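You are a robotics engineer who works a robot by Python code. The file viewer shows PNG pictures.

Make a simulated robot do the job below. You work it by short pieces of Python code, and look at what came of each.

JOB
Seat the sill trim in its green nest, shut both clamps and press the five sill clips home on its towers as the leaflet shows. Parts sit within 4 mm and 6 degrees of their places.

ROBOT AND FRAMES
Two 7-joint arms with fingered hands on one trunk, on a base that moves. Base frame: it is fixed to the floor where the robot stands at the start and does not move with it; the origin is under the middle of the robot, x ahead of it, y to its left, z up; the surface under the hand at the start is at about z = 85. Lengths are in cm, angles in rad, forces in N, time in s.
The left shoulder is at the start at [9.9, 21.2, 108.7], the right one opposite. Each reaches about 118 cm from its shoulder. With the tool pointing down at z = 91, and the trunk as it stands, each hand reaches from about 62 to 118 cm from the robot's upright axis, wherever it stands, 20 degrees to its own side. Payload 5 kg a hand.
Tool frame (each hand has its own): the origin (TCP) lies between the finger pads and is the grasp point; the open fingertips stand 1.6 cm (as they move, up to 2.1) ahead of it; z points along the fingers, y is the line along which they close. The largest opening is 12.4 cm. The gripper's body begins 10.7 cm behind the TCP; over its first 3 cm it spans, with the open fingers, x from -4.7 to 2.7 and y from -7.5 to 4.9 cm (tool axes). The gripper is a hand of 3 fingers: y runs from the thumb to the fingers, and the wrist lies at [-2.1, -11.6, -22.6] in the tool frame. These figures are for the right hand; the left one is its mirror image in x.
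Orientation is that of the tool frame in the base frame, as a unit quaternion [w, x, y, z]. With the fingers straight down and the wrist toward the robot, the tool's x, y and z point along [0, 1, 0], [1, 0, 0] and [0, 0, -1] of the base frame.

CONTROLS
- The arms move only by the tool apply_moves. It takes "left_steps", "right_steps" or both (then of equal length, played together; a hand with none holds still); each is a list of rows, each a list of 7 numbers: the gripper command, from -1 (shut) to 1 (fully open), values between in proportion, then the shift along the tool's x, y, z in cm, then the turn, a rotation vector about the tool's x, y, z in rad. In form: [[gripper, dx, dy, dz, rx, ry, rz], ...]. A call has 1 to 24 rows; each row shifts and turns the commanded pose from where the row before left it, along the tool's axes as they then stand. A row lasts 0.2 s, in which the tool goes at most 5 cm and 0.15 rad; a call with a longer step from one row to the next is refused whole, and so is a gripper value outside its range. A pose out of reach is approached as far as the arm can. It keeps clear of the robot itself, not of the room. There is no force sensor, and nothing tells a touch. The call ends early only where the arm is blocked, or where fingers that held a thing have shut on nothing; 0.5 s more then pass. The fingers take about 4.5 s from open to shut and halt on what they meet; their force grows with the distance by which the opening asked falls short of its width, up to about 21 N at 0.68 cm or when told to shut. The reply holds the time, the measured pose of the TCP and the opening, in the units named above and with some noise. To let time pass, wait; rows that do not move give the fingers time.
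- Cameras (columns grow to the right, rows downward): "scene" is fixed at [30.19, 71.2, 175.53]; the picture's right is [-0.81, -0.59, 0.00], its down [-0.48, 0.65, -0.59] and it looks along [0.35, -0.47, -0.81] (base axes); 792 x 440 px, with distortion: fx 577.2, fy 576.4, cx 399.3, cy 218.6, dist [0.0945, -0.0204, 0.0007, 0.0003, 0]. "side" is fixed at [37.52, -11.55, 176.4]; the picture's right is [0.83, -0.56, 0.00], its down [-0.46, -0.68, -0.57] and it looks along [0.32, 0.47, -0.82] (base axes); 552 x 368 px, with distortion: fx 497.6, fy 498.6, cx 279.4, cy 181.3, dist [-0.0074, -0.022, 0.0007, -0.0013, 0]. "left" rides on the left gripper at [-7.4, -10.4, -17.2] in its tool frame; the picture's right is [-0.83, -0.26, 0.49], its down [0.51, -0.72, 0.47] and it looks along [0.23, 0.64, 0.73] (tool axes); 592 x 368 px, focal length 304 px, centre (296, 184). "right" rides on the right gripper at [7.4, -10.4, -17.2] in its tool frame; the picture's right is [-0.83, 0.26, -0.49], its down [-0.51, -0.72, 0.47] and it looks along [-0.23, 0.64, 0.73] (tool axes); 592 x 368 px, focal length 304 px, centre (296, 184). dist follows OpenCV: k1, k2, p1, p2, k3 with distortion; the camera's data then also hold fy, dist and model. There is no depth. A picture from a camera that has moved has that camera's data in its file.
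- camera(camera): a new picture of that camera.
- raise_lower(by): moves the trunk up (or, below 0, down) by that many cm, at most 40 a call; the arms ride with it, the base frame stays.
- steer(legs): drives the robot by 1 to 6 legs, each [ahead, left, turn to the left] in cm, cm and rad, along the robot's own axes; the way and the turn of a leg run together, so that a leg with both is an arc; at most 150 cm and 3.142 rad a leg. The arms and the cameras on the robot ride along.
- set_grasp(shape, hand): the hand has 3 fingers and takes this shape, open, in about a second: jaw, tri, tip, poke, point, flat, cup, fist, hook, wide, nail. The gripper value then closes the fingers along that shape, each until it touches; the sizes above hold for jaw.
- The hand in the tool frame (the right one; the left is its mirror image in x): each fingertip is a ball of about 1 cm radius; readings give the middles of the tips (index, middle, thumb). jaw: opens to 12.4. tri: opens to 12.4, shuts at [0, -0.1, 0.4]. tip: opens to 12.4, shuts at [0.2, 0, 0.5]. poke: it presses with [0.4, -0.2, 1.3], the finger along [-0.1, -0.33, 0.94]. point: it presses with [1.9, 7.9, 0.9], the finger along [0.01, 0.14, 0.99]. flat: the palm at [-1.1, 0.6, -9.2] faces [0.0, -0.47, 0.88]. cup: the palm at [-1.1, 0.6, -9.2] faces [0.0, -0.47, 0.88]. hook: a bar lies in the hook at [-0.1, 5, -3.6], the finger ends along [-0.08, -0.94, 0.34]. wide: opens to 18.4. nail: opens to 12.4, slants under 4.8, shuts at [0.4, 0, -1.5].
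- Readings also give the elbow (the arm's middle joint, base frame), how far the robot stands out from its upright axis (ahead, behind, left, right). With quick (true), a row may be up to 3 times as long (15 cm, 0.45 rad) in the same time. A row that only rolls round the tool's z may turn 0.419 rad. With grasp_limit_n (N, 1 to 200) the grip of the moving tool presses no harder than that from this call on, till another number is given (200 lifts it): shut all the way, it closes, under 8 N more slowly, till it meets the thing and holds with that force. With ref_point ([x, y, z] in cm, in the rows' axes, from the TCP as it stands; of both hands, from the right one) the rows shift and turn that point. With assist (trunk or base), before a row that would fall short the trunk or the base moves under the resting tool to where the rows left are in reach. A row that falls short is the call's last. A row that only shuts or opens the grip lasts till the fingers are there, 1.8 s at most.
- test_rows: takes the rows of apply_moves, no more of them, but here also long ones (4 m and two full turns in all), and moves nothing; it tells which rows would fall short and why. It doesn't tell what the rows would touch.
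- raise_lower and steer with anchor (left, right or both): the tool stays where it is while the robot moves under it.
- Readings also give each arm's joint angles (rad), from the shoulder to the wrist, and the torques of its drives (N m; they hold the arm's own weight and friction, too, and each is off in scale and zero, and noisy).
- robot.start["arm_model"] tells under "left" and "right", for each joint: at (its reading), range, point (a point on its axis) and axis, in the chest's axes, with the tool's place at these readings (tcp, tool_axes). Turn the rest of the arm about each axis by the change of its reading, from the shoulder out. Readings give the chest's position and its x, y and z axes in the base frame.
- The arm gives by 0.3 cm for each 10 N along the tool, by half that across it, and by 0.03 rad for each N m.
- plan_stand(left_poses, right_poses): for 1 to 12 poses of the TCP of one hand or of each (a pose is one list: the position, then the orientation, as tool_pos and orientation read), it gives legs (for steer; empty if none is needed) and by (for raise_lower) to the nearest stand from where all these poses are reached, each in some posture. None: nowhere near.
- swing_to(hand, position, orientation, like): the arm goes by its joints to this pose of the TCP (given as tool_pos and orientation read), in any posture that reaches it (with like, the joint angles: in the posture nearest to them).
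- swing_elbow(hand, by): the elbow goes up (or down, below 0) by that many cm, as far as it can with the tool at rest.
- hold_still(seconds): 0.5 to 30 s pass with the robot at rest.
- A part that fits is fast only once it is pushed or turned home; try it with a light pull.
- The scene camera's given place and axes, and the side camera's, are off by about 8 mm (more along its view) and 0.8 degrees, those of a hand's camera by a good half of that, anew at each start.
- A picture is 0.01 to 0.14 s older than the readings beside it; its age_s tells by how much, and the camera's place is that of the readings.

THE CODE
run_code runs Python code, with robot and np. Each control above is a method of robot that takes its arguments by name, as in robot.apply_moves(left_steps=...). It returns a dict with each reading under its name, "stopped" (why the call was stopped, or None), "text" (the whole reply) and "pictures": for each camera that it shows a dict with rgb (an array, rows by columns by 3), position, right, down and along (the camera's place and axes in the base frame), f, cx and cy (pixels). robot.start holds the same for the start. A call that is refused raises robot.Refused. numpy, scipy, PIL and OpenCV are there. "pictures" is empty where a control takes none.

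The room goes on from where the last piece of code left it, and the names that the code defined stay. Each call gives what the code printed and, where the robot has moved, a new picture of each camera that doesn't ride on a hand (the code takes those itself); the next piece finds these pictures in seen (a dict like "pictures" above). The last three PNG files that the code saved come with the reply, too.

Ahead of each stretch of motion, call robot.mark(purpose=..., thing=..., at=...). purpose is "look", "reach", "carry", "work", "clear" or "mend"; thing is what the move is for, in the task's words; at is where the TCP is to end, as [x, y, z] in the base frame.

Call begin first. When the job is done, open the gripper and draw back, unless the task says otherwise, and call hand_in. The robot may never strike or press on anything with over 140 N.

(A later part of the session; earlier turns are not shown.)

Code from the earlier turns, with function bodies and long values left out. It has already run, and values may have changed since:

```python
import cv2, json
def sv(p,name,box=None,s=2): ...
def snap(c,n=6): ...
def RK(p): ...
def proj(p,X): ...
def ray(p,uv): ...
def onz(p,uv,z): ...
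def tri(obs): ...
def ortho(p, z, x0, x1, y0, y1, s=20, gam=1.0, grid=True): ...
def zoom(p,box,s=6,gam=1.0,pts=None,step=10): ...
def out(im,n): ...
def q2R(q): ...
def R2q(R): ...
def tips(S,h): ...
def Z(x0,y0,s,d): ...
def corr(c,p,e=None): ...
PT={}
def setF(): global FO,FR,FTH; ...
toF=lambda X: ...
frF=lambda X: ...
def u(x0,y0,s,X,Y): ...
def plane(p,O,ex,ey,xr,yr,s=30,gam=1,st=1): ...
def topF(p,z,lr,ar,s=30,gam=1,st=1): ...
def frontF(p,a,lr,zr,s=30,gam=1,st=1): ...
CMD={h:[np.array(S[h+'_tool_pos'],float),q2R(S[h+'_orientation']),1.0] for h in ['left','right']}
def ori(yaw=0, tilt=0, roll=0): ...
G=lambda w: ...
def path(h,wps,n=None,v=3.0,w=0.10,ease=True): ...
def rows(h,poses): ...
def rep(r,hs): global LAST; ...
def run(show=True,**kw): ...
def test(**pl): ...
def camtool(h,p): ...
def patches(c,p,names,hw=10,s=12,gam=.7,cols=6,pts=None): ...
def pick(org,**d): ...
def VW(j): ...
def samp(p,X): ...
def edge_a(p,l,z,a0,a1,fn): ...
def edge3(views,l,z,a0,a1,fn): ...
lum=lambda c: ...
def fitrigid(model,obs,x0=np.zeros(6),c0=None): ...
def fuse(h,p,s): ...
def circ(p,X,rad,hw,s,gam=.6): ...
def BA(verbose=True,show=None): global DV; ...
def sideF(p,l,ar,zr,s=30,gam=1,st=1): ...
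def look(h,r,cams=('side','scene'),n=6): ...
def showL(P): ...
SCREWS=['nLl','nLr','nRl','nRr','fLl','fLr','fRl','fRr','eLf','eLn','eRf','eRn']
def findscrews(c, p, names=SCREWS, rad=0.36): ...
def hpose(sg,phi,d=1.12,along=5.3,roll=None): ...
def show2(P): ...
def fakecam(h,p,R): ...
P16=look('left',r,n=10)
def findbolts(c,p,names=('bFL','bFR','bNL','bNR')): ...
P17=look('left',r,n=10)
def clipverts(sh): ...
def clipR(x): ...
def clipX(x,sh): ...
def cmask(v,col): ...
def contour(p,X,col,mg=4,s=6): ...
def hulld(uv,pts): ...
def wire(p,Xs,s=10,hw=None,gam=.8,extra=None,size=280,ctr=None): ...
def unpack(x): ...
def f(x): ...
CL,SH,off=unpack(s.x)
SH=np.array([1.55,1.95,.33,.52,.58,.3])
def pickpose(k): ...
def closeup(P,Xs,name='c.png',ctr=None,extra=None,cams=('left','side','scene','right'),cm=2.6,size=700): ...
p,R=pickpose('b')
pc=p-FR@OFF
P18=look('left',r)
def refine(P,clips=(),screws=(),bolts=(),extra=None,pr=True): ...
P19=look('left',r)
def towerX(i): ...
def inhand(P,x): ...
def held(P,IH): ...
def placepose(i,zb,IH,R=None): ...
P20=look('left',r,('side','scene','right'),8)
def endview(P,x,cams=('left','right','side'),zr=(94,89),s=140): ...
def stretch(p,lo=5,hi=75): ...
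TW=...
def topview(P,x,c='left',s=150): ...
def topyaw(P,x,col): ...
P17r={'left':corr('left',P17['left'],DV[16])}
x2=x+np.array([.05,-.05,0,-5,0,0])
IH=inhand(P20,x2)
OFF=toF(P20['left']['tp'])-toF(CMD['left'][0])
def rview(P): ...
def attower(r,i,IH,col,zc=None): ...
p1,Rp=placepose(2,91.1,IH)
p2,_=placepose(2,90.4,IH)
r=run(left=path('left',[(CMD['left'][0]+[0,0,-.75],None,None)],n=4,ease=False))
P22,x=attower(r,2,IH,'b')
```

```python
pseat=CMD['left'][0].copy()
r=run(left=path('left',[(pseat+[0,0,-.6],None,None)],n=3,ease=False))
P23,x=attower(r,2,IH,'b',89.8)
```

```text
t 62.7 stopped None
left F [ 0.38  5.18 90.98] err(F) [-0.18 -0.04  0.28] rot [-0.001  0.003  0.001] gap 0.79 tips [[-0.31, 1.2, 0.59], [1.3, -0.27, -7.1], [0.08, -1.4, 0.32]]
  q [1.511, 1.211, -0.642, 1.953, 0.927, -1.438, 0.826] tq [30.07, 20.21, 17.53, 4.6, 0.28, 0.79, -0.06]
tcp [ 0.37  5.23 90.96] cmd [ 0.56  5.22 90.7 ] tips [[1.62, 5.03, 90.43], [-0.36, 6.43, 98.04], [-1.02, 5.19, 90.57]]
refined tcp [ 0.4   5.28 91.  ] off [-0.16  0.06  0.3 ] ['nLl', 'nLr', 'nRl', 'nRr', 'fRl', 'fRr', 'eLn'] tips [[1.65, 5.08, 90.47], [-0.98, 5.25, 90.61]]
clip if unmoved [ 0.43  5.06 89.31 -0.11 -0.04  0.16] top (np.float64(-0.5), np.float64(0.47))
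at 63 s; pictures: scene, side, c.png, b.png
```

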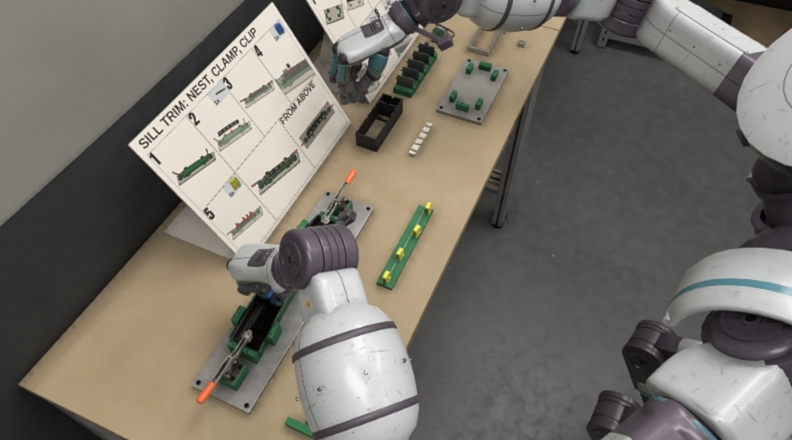

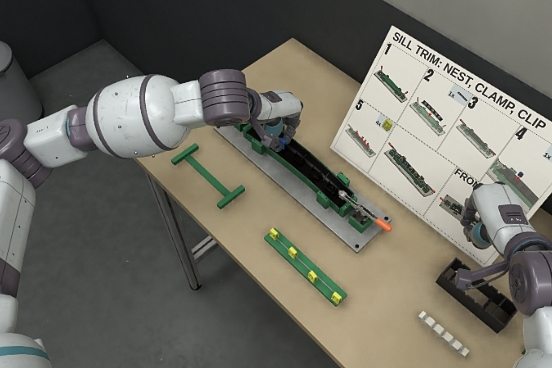

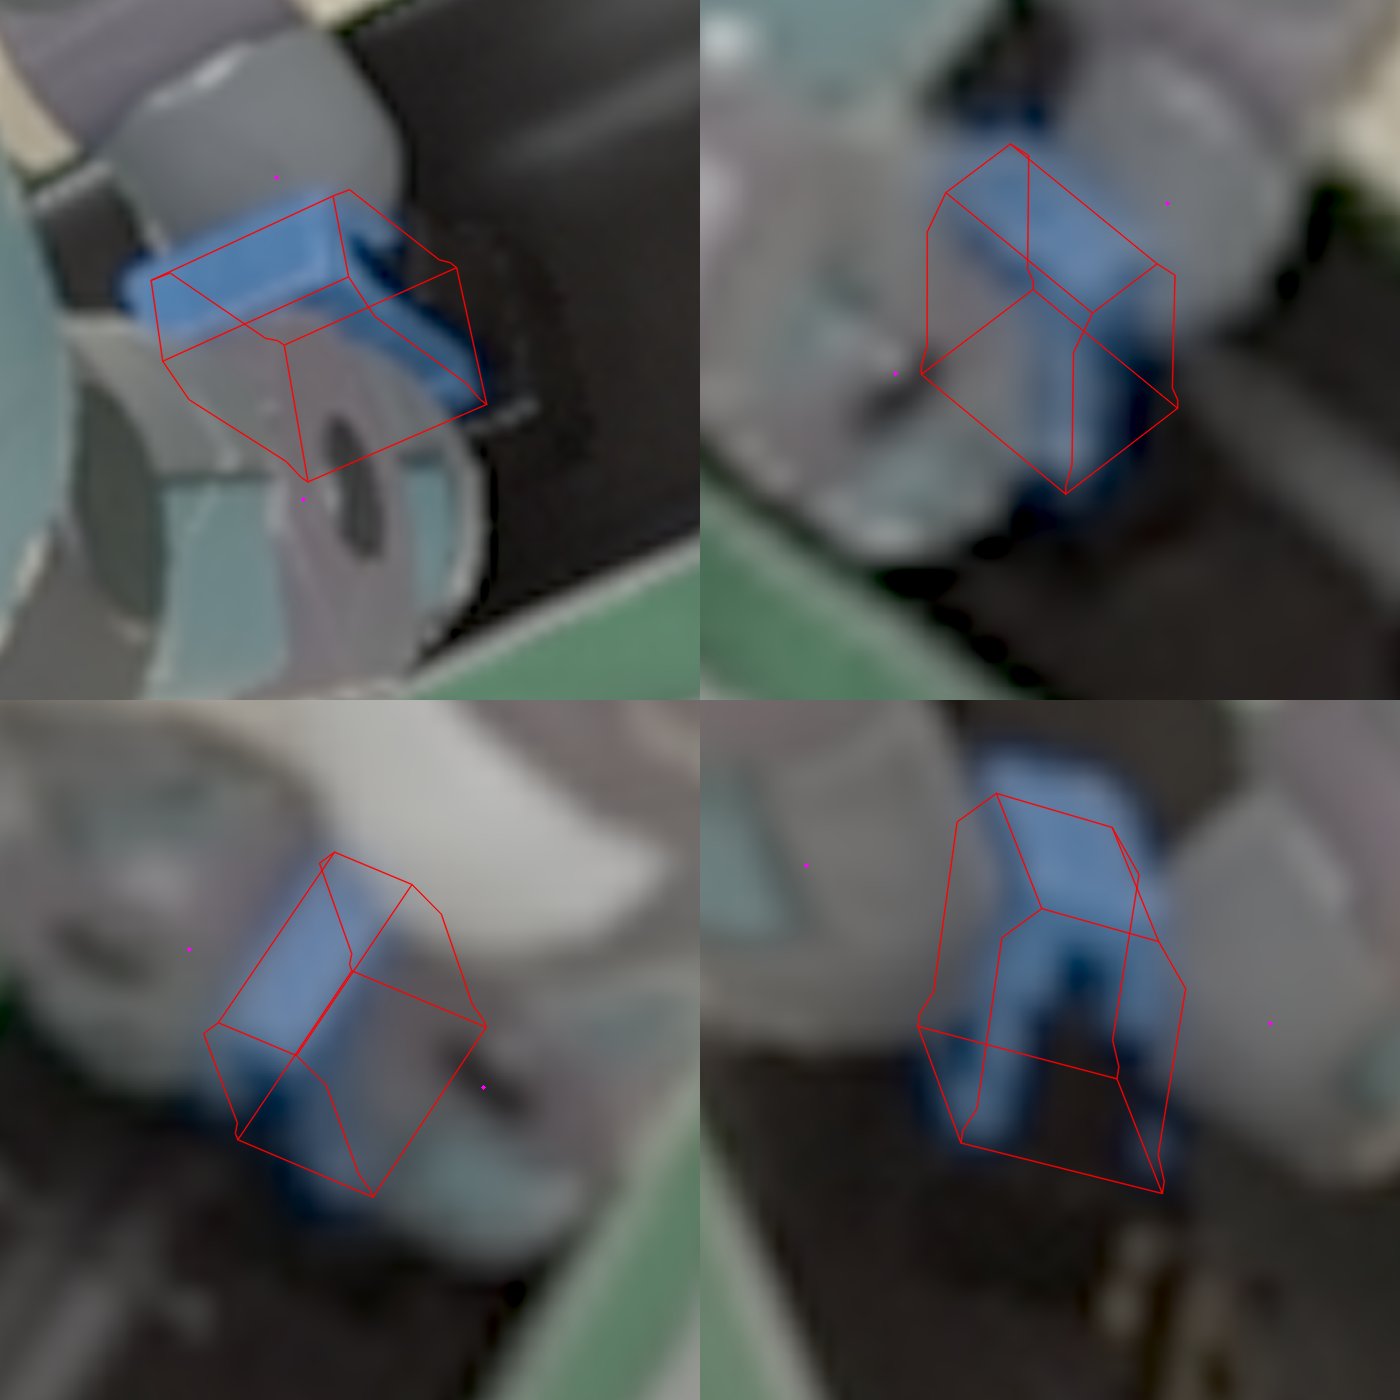

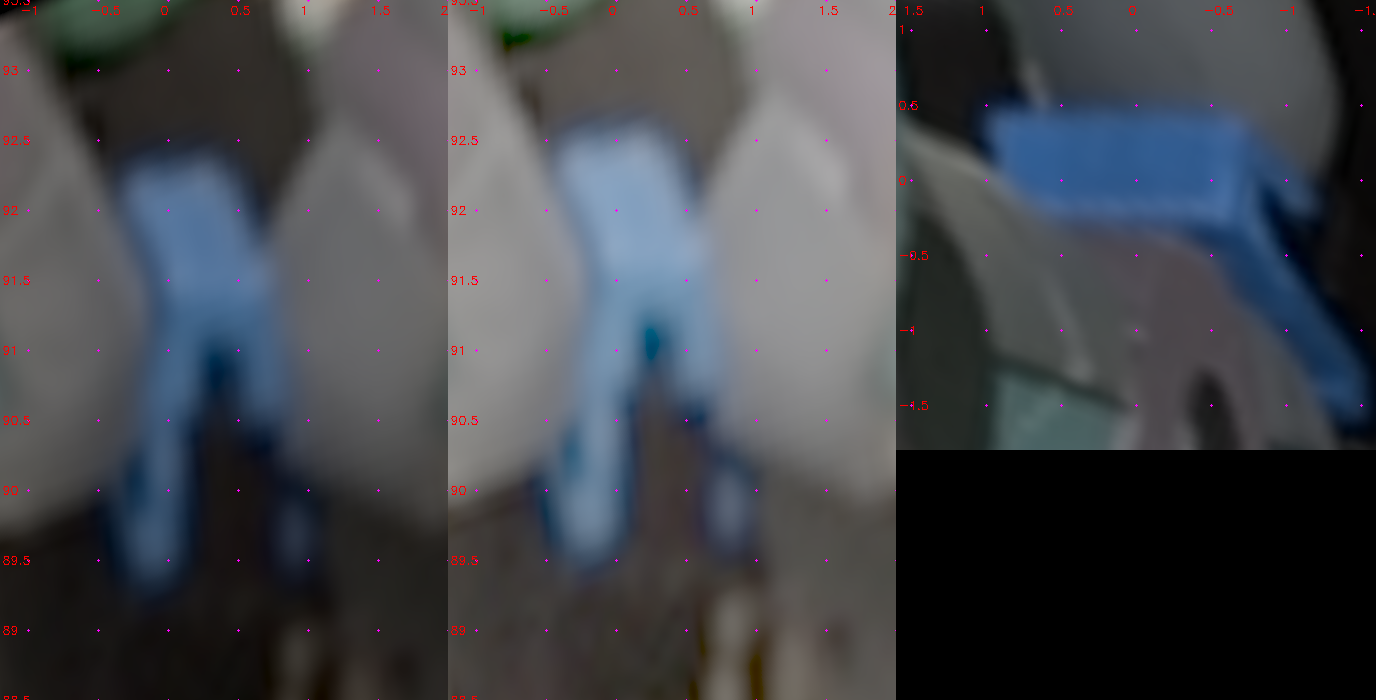

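```python
r=run(left=path('left',[(pseat+[0,0,.17],None,None)],n=3,ease=False))
P24,x=attower(r,2,IH,'b',89.8)
def cmpend(Ps,i,name='a.png'): out(np.hstack([sideF(P['right'],TW[i][1]-.8,(-.8,1.7),(93.5,88.5),140,.6,.5) for P in Ps]),name)
cmpend([P22,P23,P24],2)
```

```text
t 63.5 stopped None
left F [ 0.46  5.31 91.15] err(F) [-0.1   0.09 -0.32] rot [0.005 0.003 0.002] gap 0.76 tips [[-0.31, 1.2, 0.59], [1.3, -0.27, -7.1], [0.08, -1.4, 0.32]]
  q [1.517, 1.206, -0.642, 1.953, 0.929, -1.45, 0.824] tq [41.32, 19.65, 25.88, 5.66, -0.57, 1.68, 0.13]
tcp [ 0.43  5.34 91.07] cmd [ 0.56  5.22 91.47] tips [[1.68, 5.14, 90.53], [-0.26, 6.53, 98.16], [-0.96, 5.31, 90.69]]
refined tcp [ 0.41  5.27 91.09] off [-0.16  0.05 -0.38] ['nLl', 'nLr', 'nRl', 'nRr', 'fRl', 'fRr', 'eLn'] tips [[1.65, 5.06, 90.55], [-0.98, 5.23, 90.71]]
clip if unmoved [ 0.42  5.05 89.4  -0.13  0.3   0.2 ] top (np.float64(-0.1), np.float64(0.41))
at 64 s; pictures: scene, side, c.png, b.png, a.png
```

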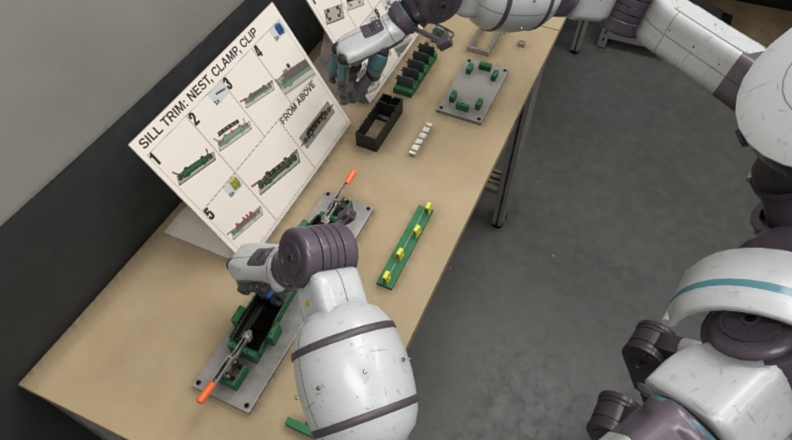

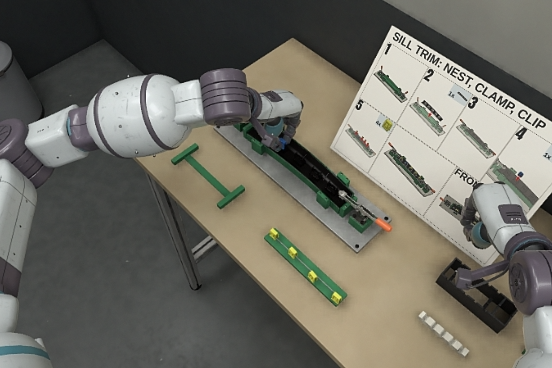

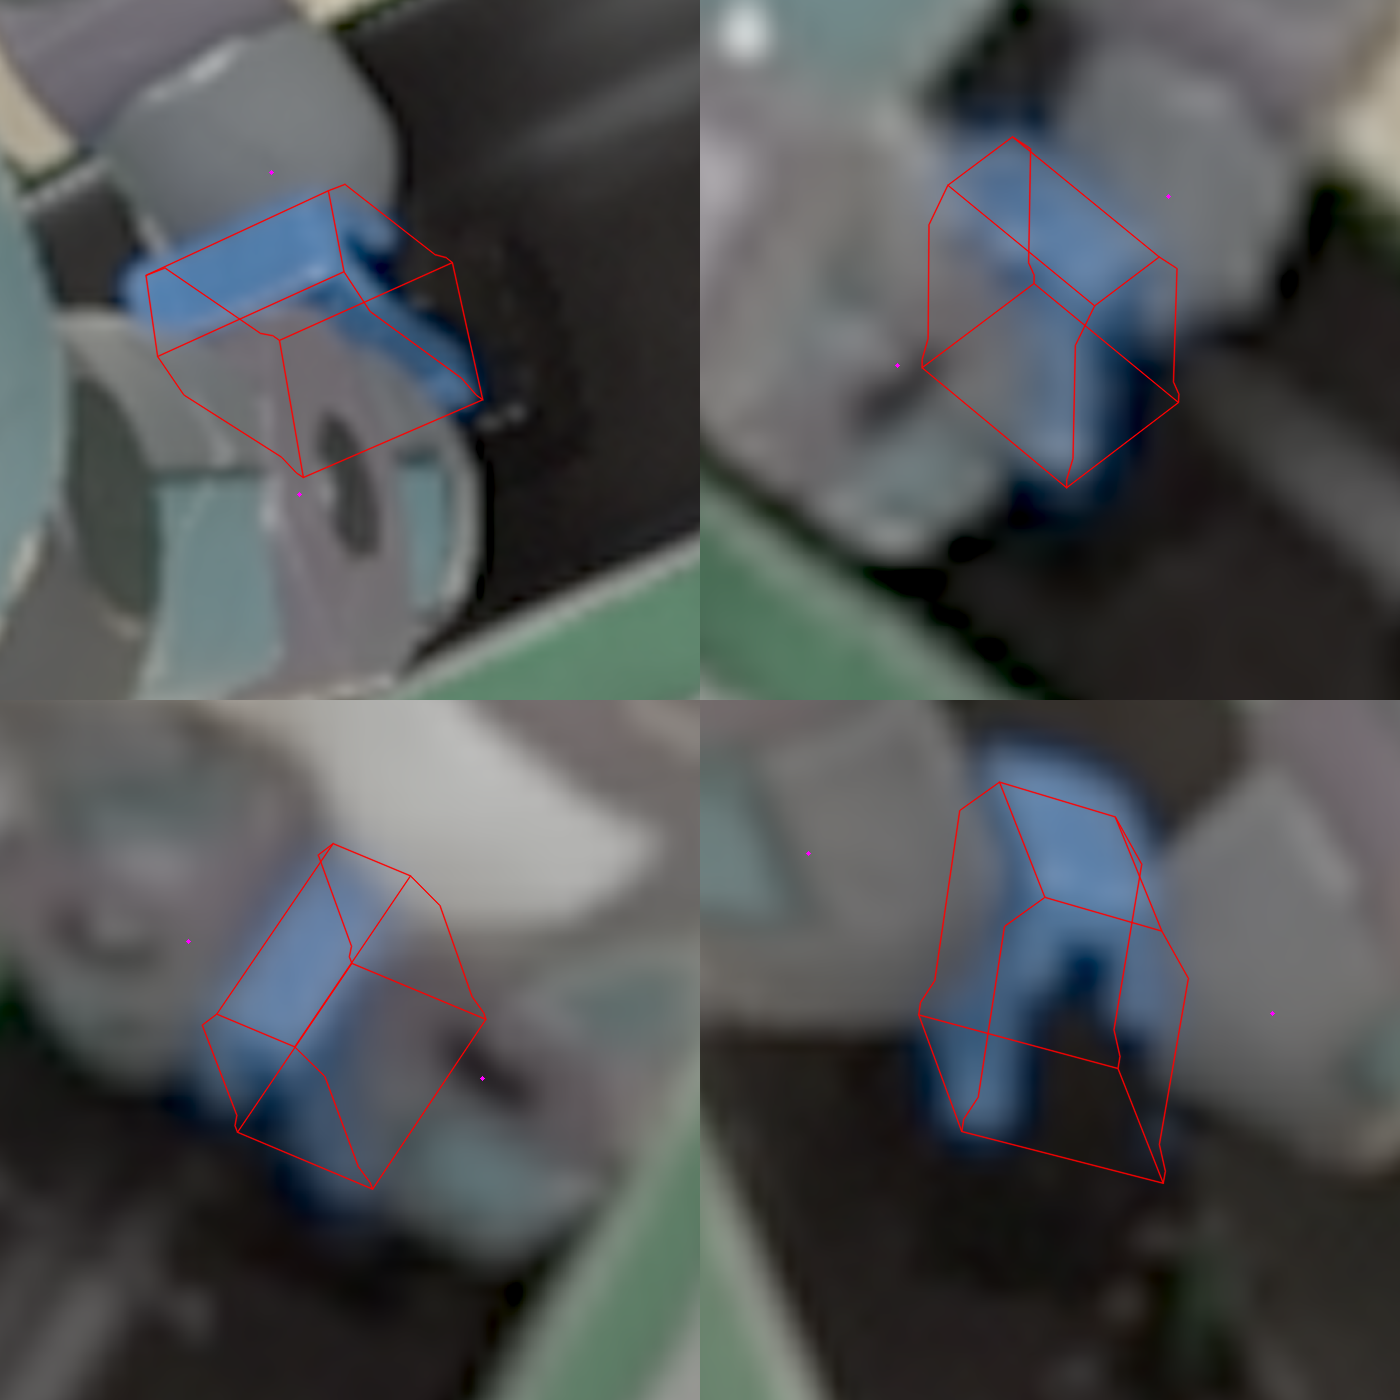

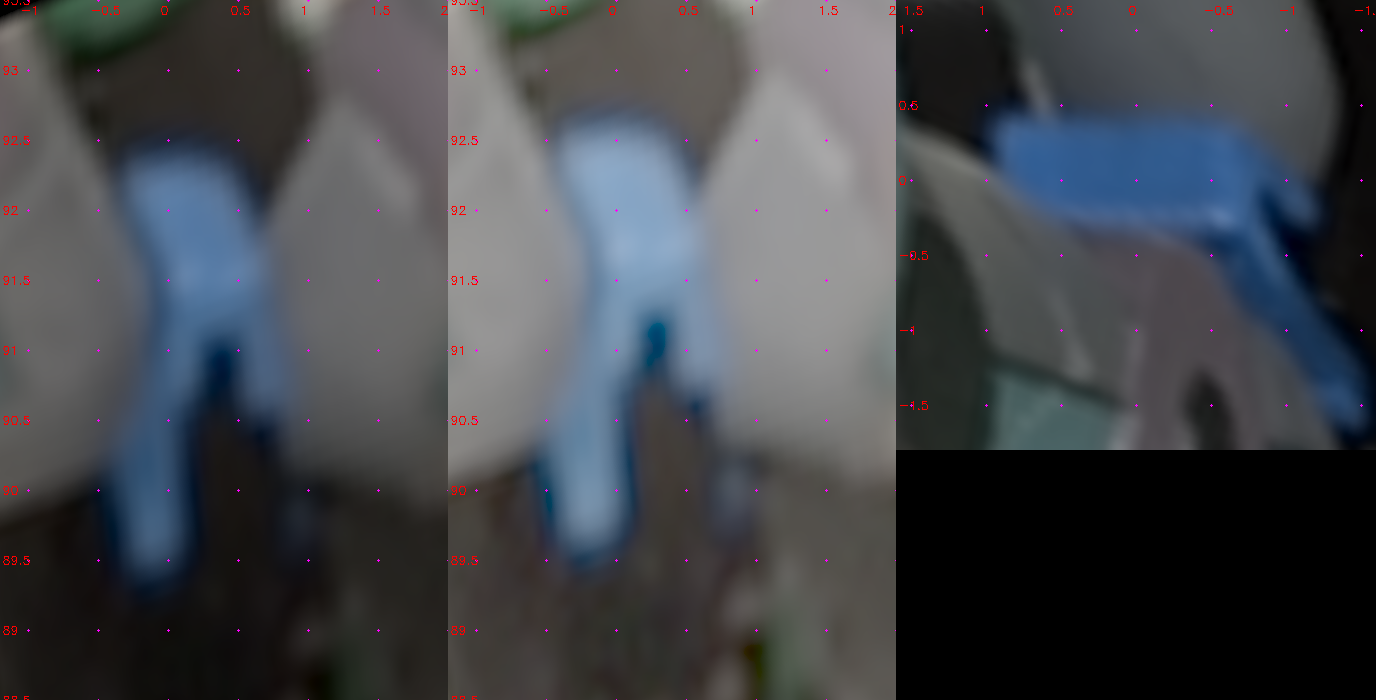

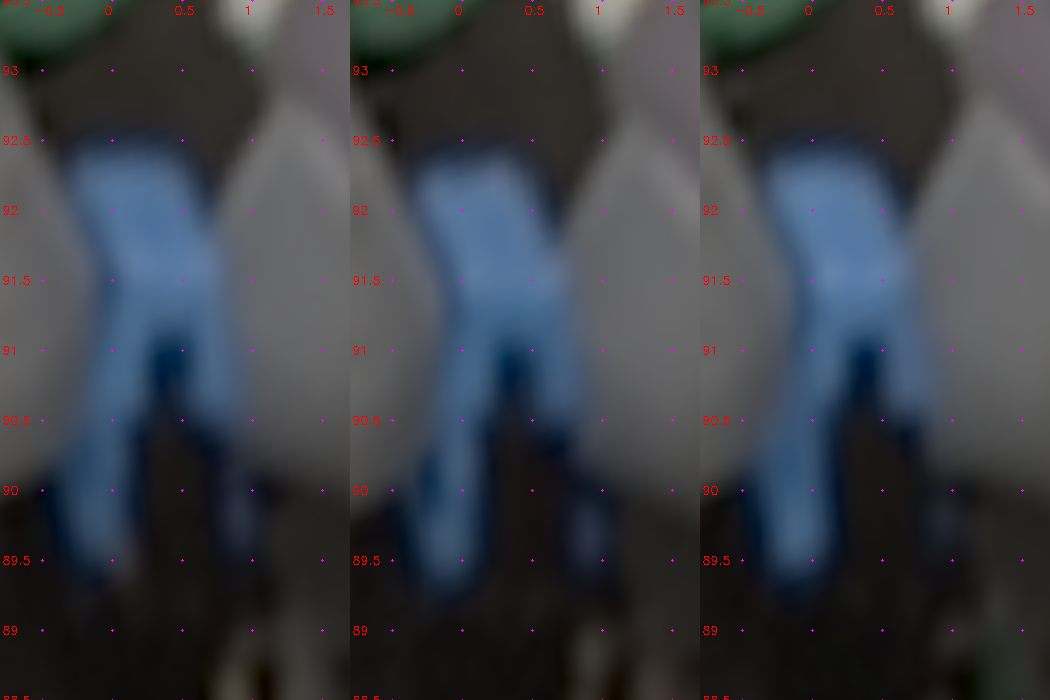

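```python
PC=np.array([-0.14,-0.06,0.44]); CL['y2'][3]=-3; CL['y3'][3]=-8.7; CL['y4'][3]=2.8
def pickpose(k):
    R=ori(CL[k][3]+5.5,3); return frF([CL[k][0]-.03,CL[k][1]-.03,87.0])-R@PC,R
def release_and_reach(k,zneutral,off,thing):
    global pc,R
    p0,R0,_=CMD['left']; pn=np.r_[p0[:2],zneutral]
    robot.mark(purpose='clear',thing=thing,at=(pn+[0,0,3]).round(1).tolist())
    run(show=False,left=[(pn,R0,-1),(pn,R0,G(2.0))])
    print('open',LAST['left_finger_gap'],LAST['left_fingertips'])
    t=LAST['left_fingertips']; assert t[0][1]>1.6 and t[2][1]<-1.7
    p,R=pickpose(k); pc=p-FR@np.array(off)
    robot.mark(purpose='reach',thing='yellow sill clip',at=p.round(1).tolist())
    mid=pn*.45+pc*.55; mid[2]=94
    r=run(left=path('left',[(pn+[0,0,2.8],R0,None),(mid,R,None),(pc+[0,0,2.8],R,None),(pc,R,None)],v=1.9))
    print('want',np.round(toF(p),2)); return r
r=release_and_reach('y1',91.1,[-.38,.05,0],'blue sill clip')
P25=look('left',r); refine(P25,['y2','y3'],screws=['nRl','nRr','eRn'],bolts=['bNR','bFR']); closeup(P25,[clipX(CL['y1'],SH)]); print(topyaw(P25,CL['y1'],'y'))
out(zoom(corr('left',P25['left']),(0,0,592,368),2.5,0.6,[PT[k] for k in SCREWS],20),'a.png'); out(topview(P25,CL['y1']),'b.png')
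```

```text
t 65.2 stopped None
open 2.01 [[-0.18, 2.05, 0.45], [1.25, -0.42, -6.07], [-0.07, -2.08, 0.31]]
t 69.4 stopped None
left F [-14.83  -8.44  87.4 ] err(F) [-0.25 -0.27 -0.04] rot [ 0.002 -0.006  0.002] gap 2.01 tips [[-0.18, 2.05, 0.45], [1.27, -0.44, -5.68], [-0.07, -2.08, 0.31]]
  q [1.457, 1.155, -0.714, 2.388, 0.813, -1.665, 1.21] tq [32.3, 19.98, 18.01, 3.57, -1.91, 0.8, -0.02]
want [-14.95  -8.13  87.44]
tcp [-14.85  -8.48  87.3 ] cmd [-14.57  -8.18  87.44] tips [[-12.77, -8.52, 86.95], [-15.65, -7.23, 92.94], [-16.9, -8.69, 86.89]]
refined tcp [-15.    -8.39  87.25] off [-0.43 -0.21 -0.2 ] ['bNR', 'bFR'] tips [[-12.92, -8.43, 86.9], [-17.05, -8.6, 86.83]]
(np.float64(3.6), np.float64(0.34))
at 69 s; pictures: scene, side, c.png, a.png, b.png
```

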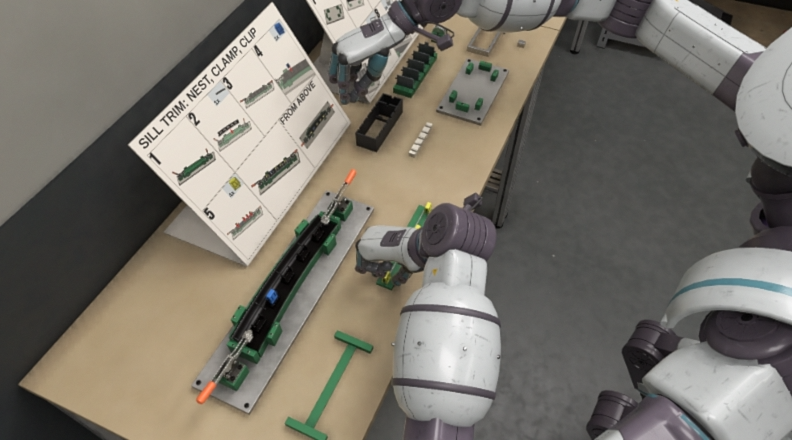

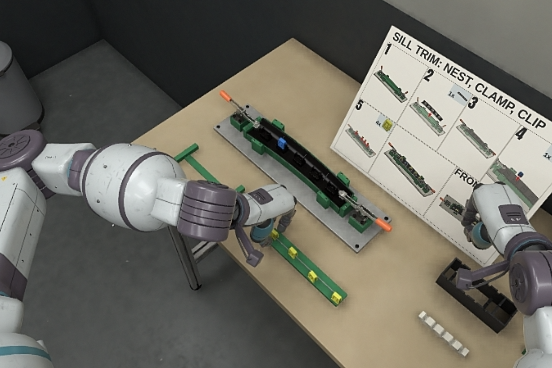

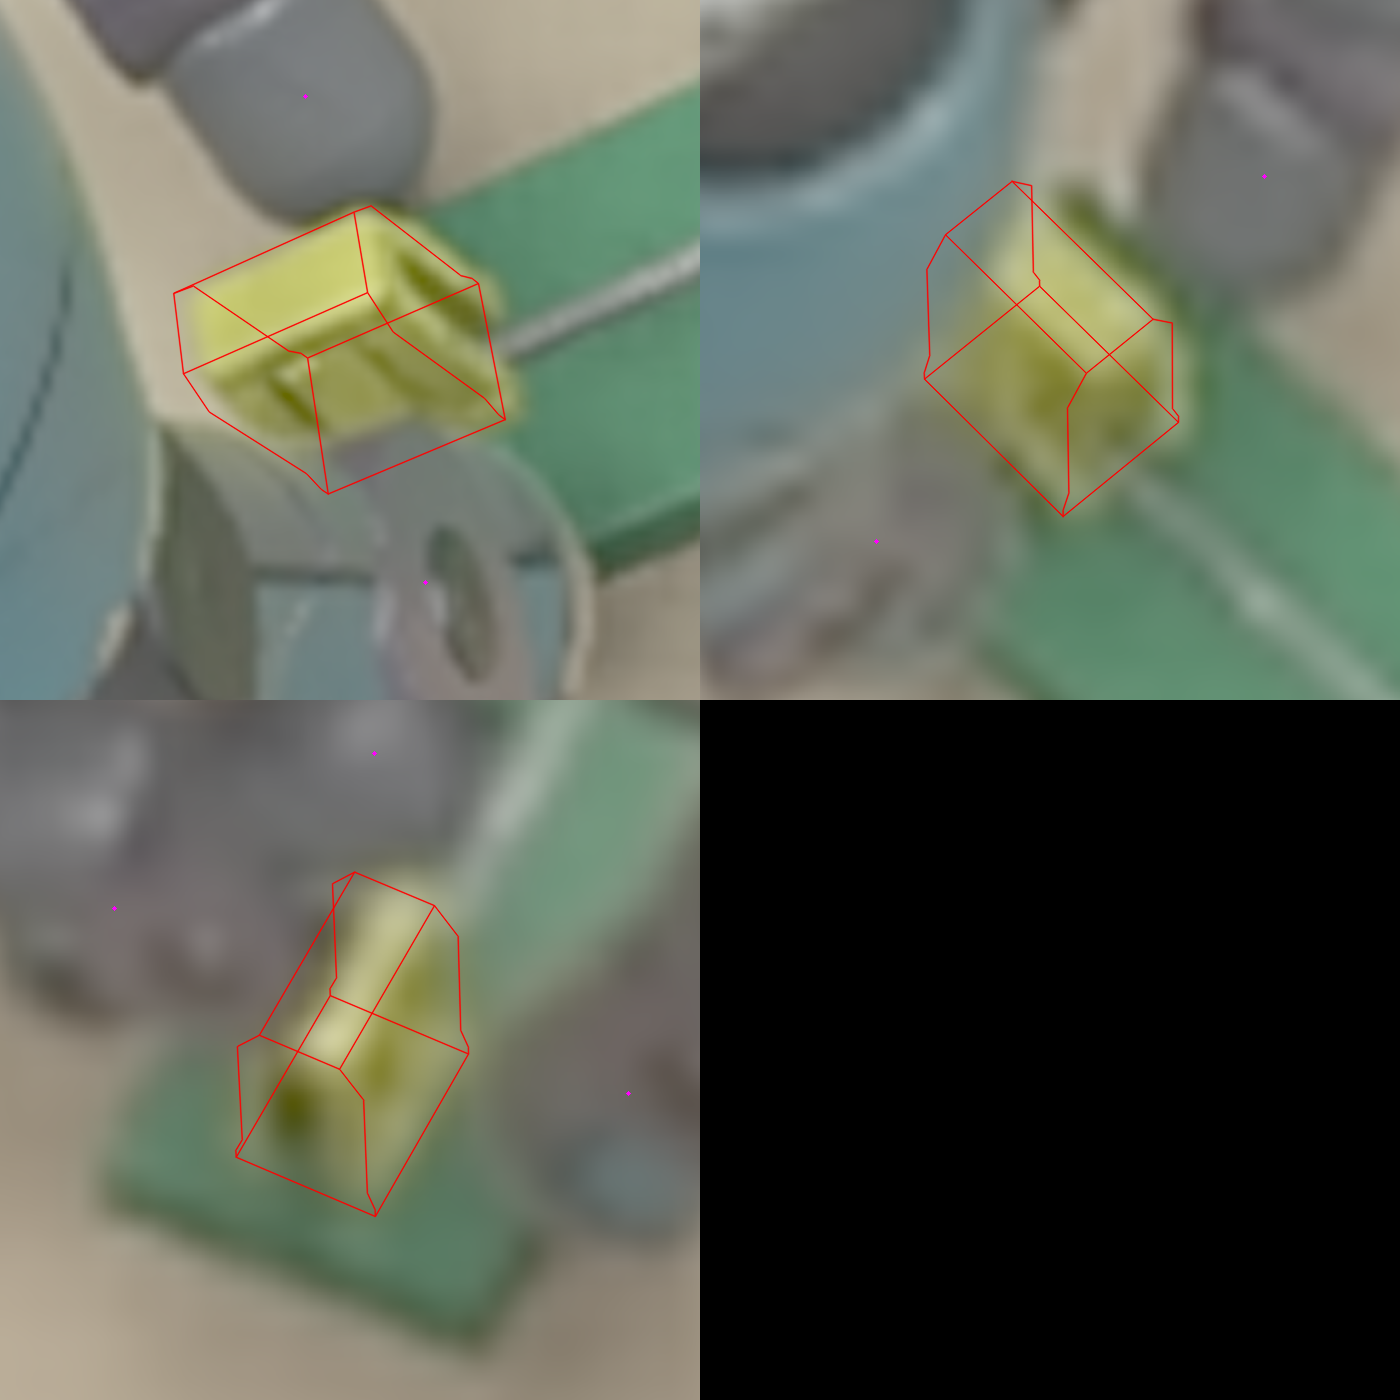

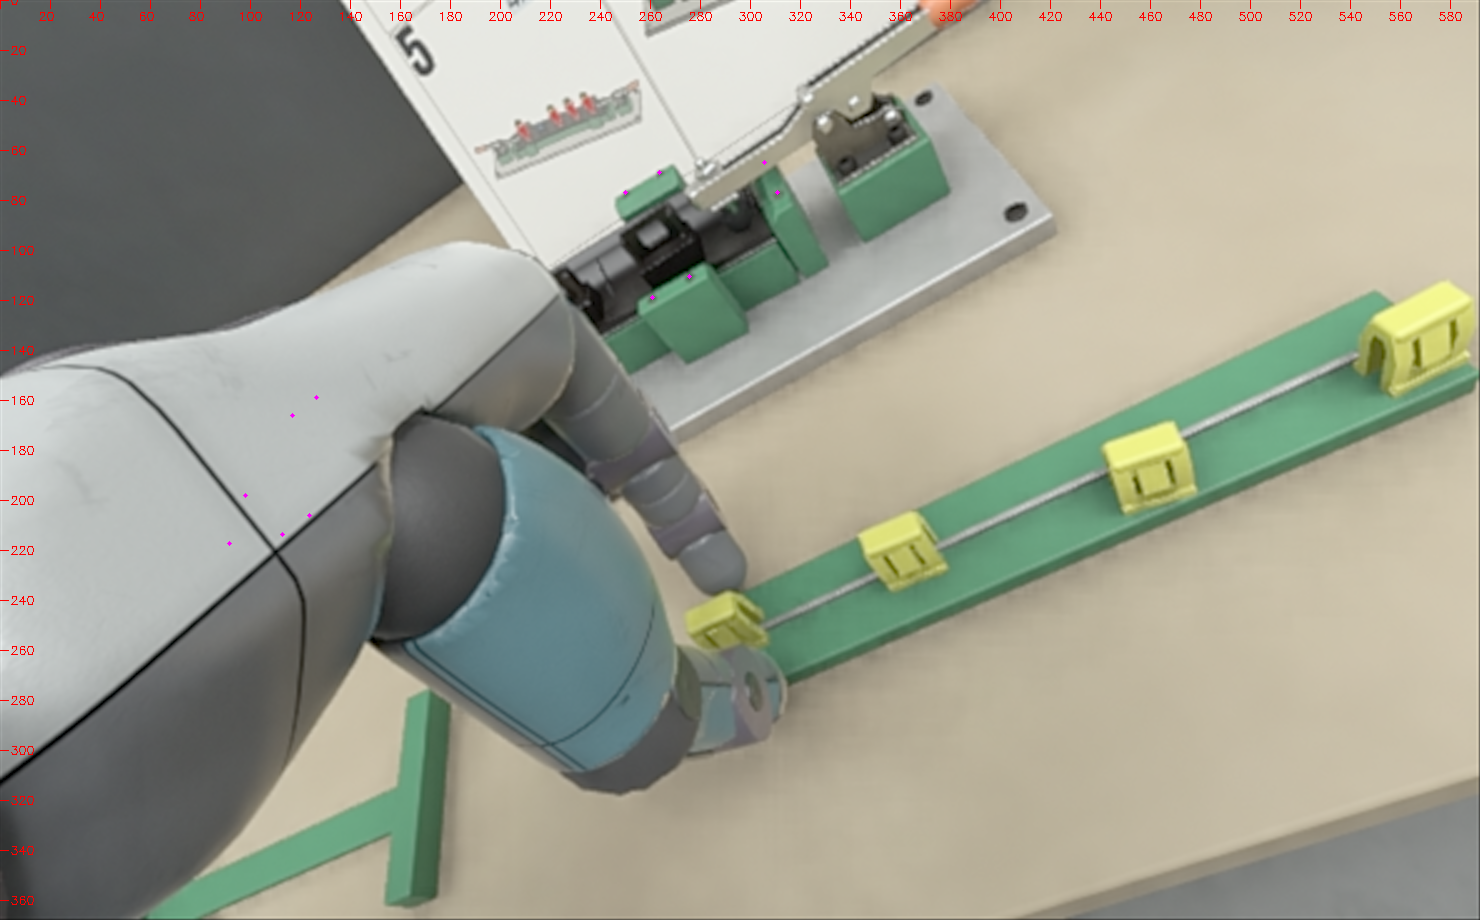

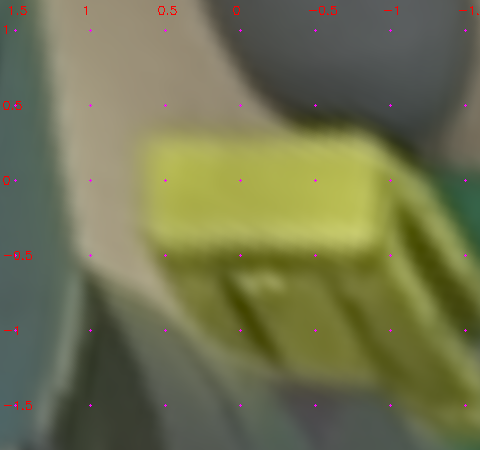

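```python
CL['y1'][1]-=0.08; CL['y1'][3]=1.0
pc=pc+FR@[0.02,0.2,0.12]; R=ori(6,3)
r=run(left=[(pc,R,G(2.0)),(pc,R,G(1.4)),(pc,R,-1),(pc,R,-1)],grasp_limit_n=12)
P26=look('left',r); refine(P26,['y2','y3'],screws=['nRl','nRr','eRn'],bolts=['bNR','bFR']); closeup(P26,[clipX(CL['y1'],SH)]); print(topyaw(P26,CL['y1'],'y'))
out(np.hstack([topview(P25,CL['y1']),topview(P26,CL['y1'])]),'b.png')
```

```text
t 71.4 stopped None
left F [-14.87  -8.18  87.52] err(F) [-0.32 -0.2  -0.04] rot [ 0.003 -0.006  0.002] gap 0.65 tips [[-0.33, 1.21, 0.5], [1.23, -0.51, -6.64], [0.01, -1.33, 0.29]]
  q [1.463, 1.148, -0.714, 2.388, 0.808, -1.695, 1.234] tq [32.37, 18.12, 18.53, 4.11, -1.78, 0.7, 0.04]
tcp [-14.91  -8.18  87.51] cmd [-14.55  -7.98  87.56] tips [[-13.65, -8.39, 87.07], [-15.87, -7.01, 94.11], [-16.22, -8.31, 87.16]]
refined tcp [-14.97  -8.11  87.49] off [-0.42 -0.13 -0.07] ['bNR', 'bFR'] tips [[-13.71, -8.31, 87.05], [-16.28, -8.24, 87.14]]
(np.float64(-2.5), np.float64(0.37))
at 71 s; pictures: scene, side, c.png, b.png
```

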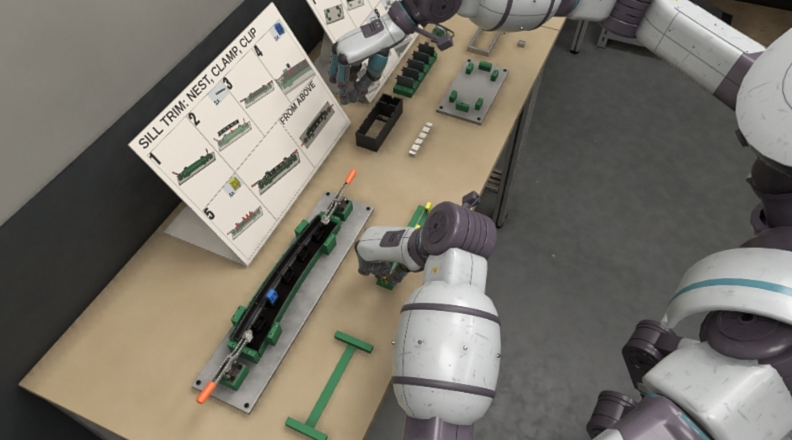

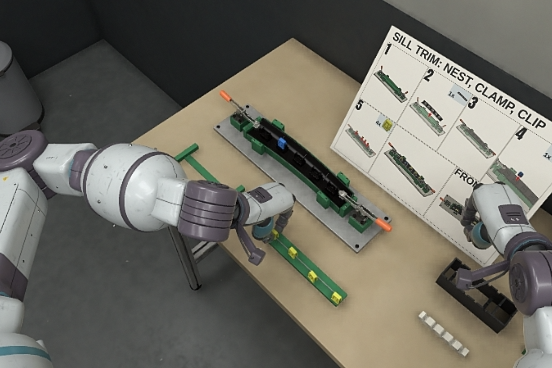

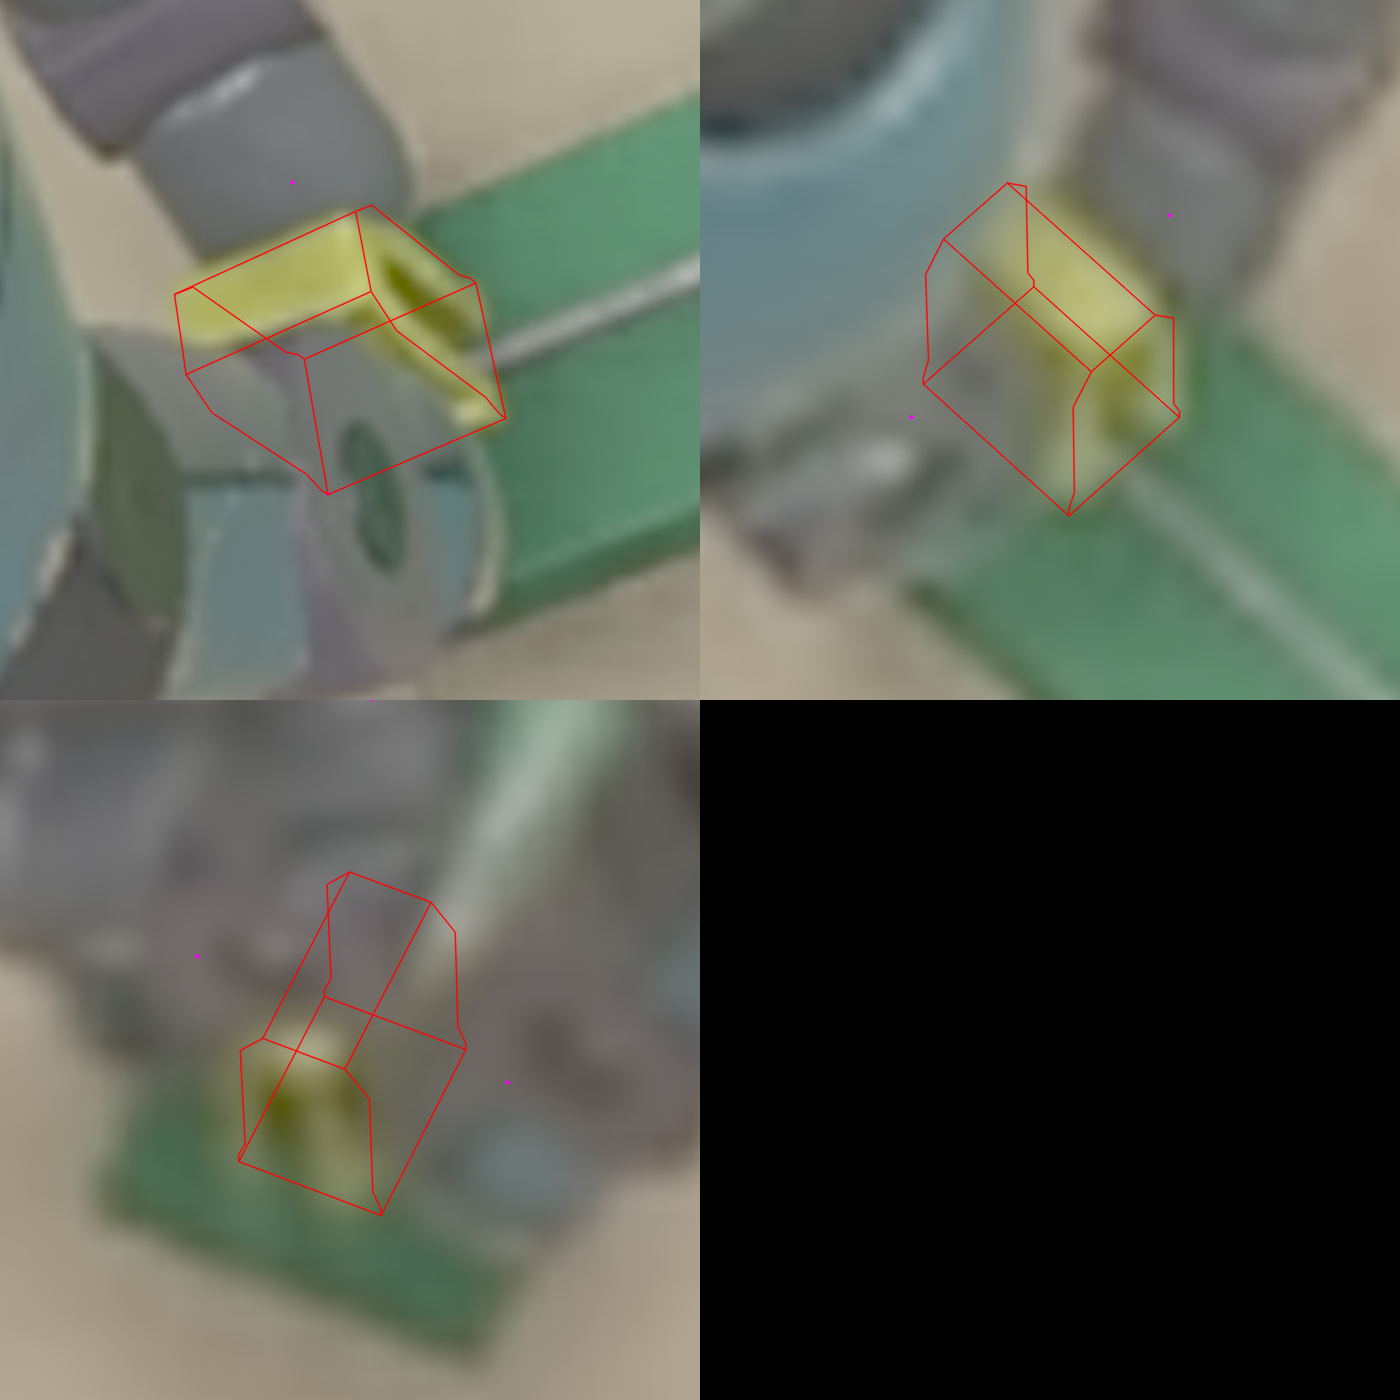

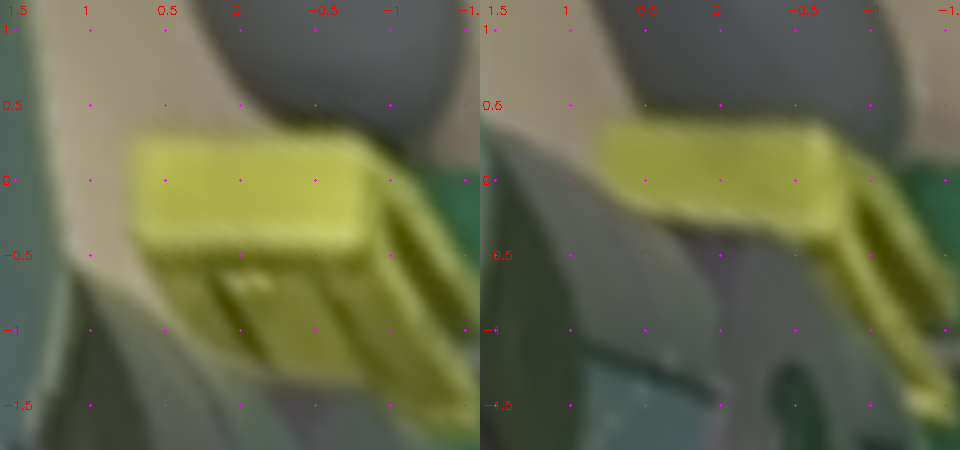

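```python
def carry(i,IH,off):
    p0,R0,_=CMD['left']; p,Rp=placepose(i,91.15,IH); p2=p-FR@np.array(off)
    robot.mark(purpose='carry',thing='yellow sill clip',at=placepose(i,89.4,IH)[0].round(1).tolist())
    mid=p0*.7+p2*.3; mid[2]=94.3; pre=p0*.08+p2*.92; pre[2]=94.3
    return run(left=path('left',[(p0+[0,0,3],R0,None),(mid,Rp,None),(pre,Rp,None),(p2,Rp,None)],v=2.0))
IH=inhand(P26,CL['y1']+[0.02,0,0,-4,0,0]); print(np.round(IH[0],2))
r=carry(1,IH,[-.15,0,0])
P27,x=attower(r,1,IH,'y')
```

```text
[-0.2  -0.07  1.74]
t 75.7 stopped None
left F [ 0.17 10.23 92.82] err(F) [-0.05 -0.04 -0.07] rot [ 0.    -0.001 -0.003] gap 0.62 tips [[-0.33, 1.21, 0.5], [1.21, -0.26, -7.13], [-0.14, -1.46, 0.43]]
  q [1.504, 1.288, -0.62, 1.929, 0.974, -1.421, 0.836] tq [32.87, 24.68, 22.85, 3.59, -1.25, 0.95, 0.08]
tcp [ 0.15 10.21 92.79] cmd [ 0.22 10.27 92.89] tips [[1.42, 10.08, 92.35], [-0.64, 11.35, 99.9], [-1.25, 9.84, 92.29]]
refined tcp [ 0.11 10.25 92.75] off [-0.11 -0.02 -0.14] ['nLl', 'nLr', 'fRl'] tips [[1.38, 10.12, 92.31], [-1.29, 9.88, 92.25]]
clip if unmoved [ 0.16 10.04 91.01  0.13  0.11  0.04] top (np.float64(2.8), np.float64(0.36))
at 76 s; pictures: scene, side, c.png, b.png
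```

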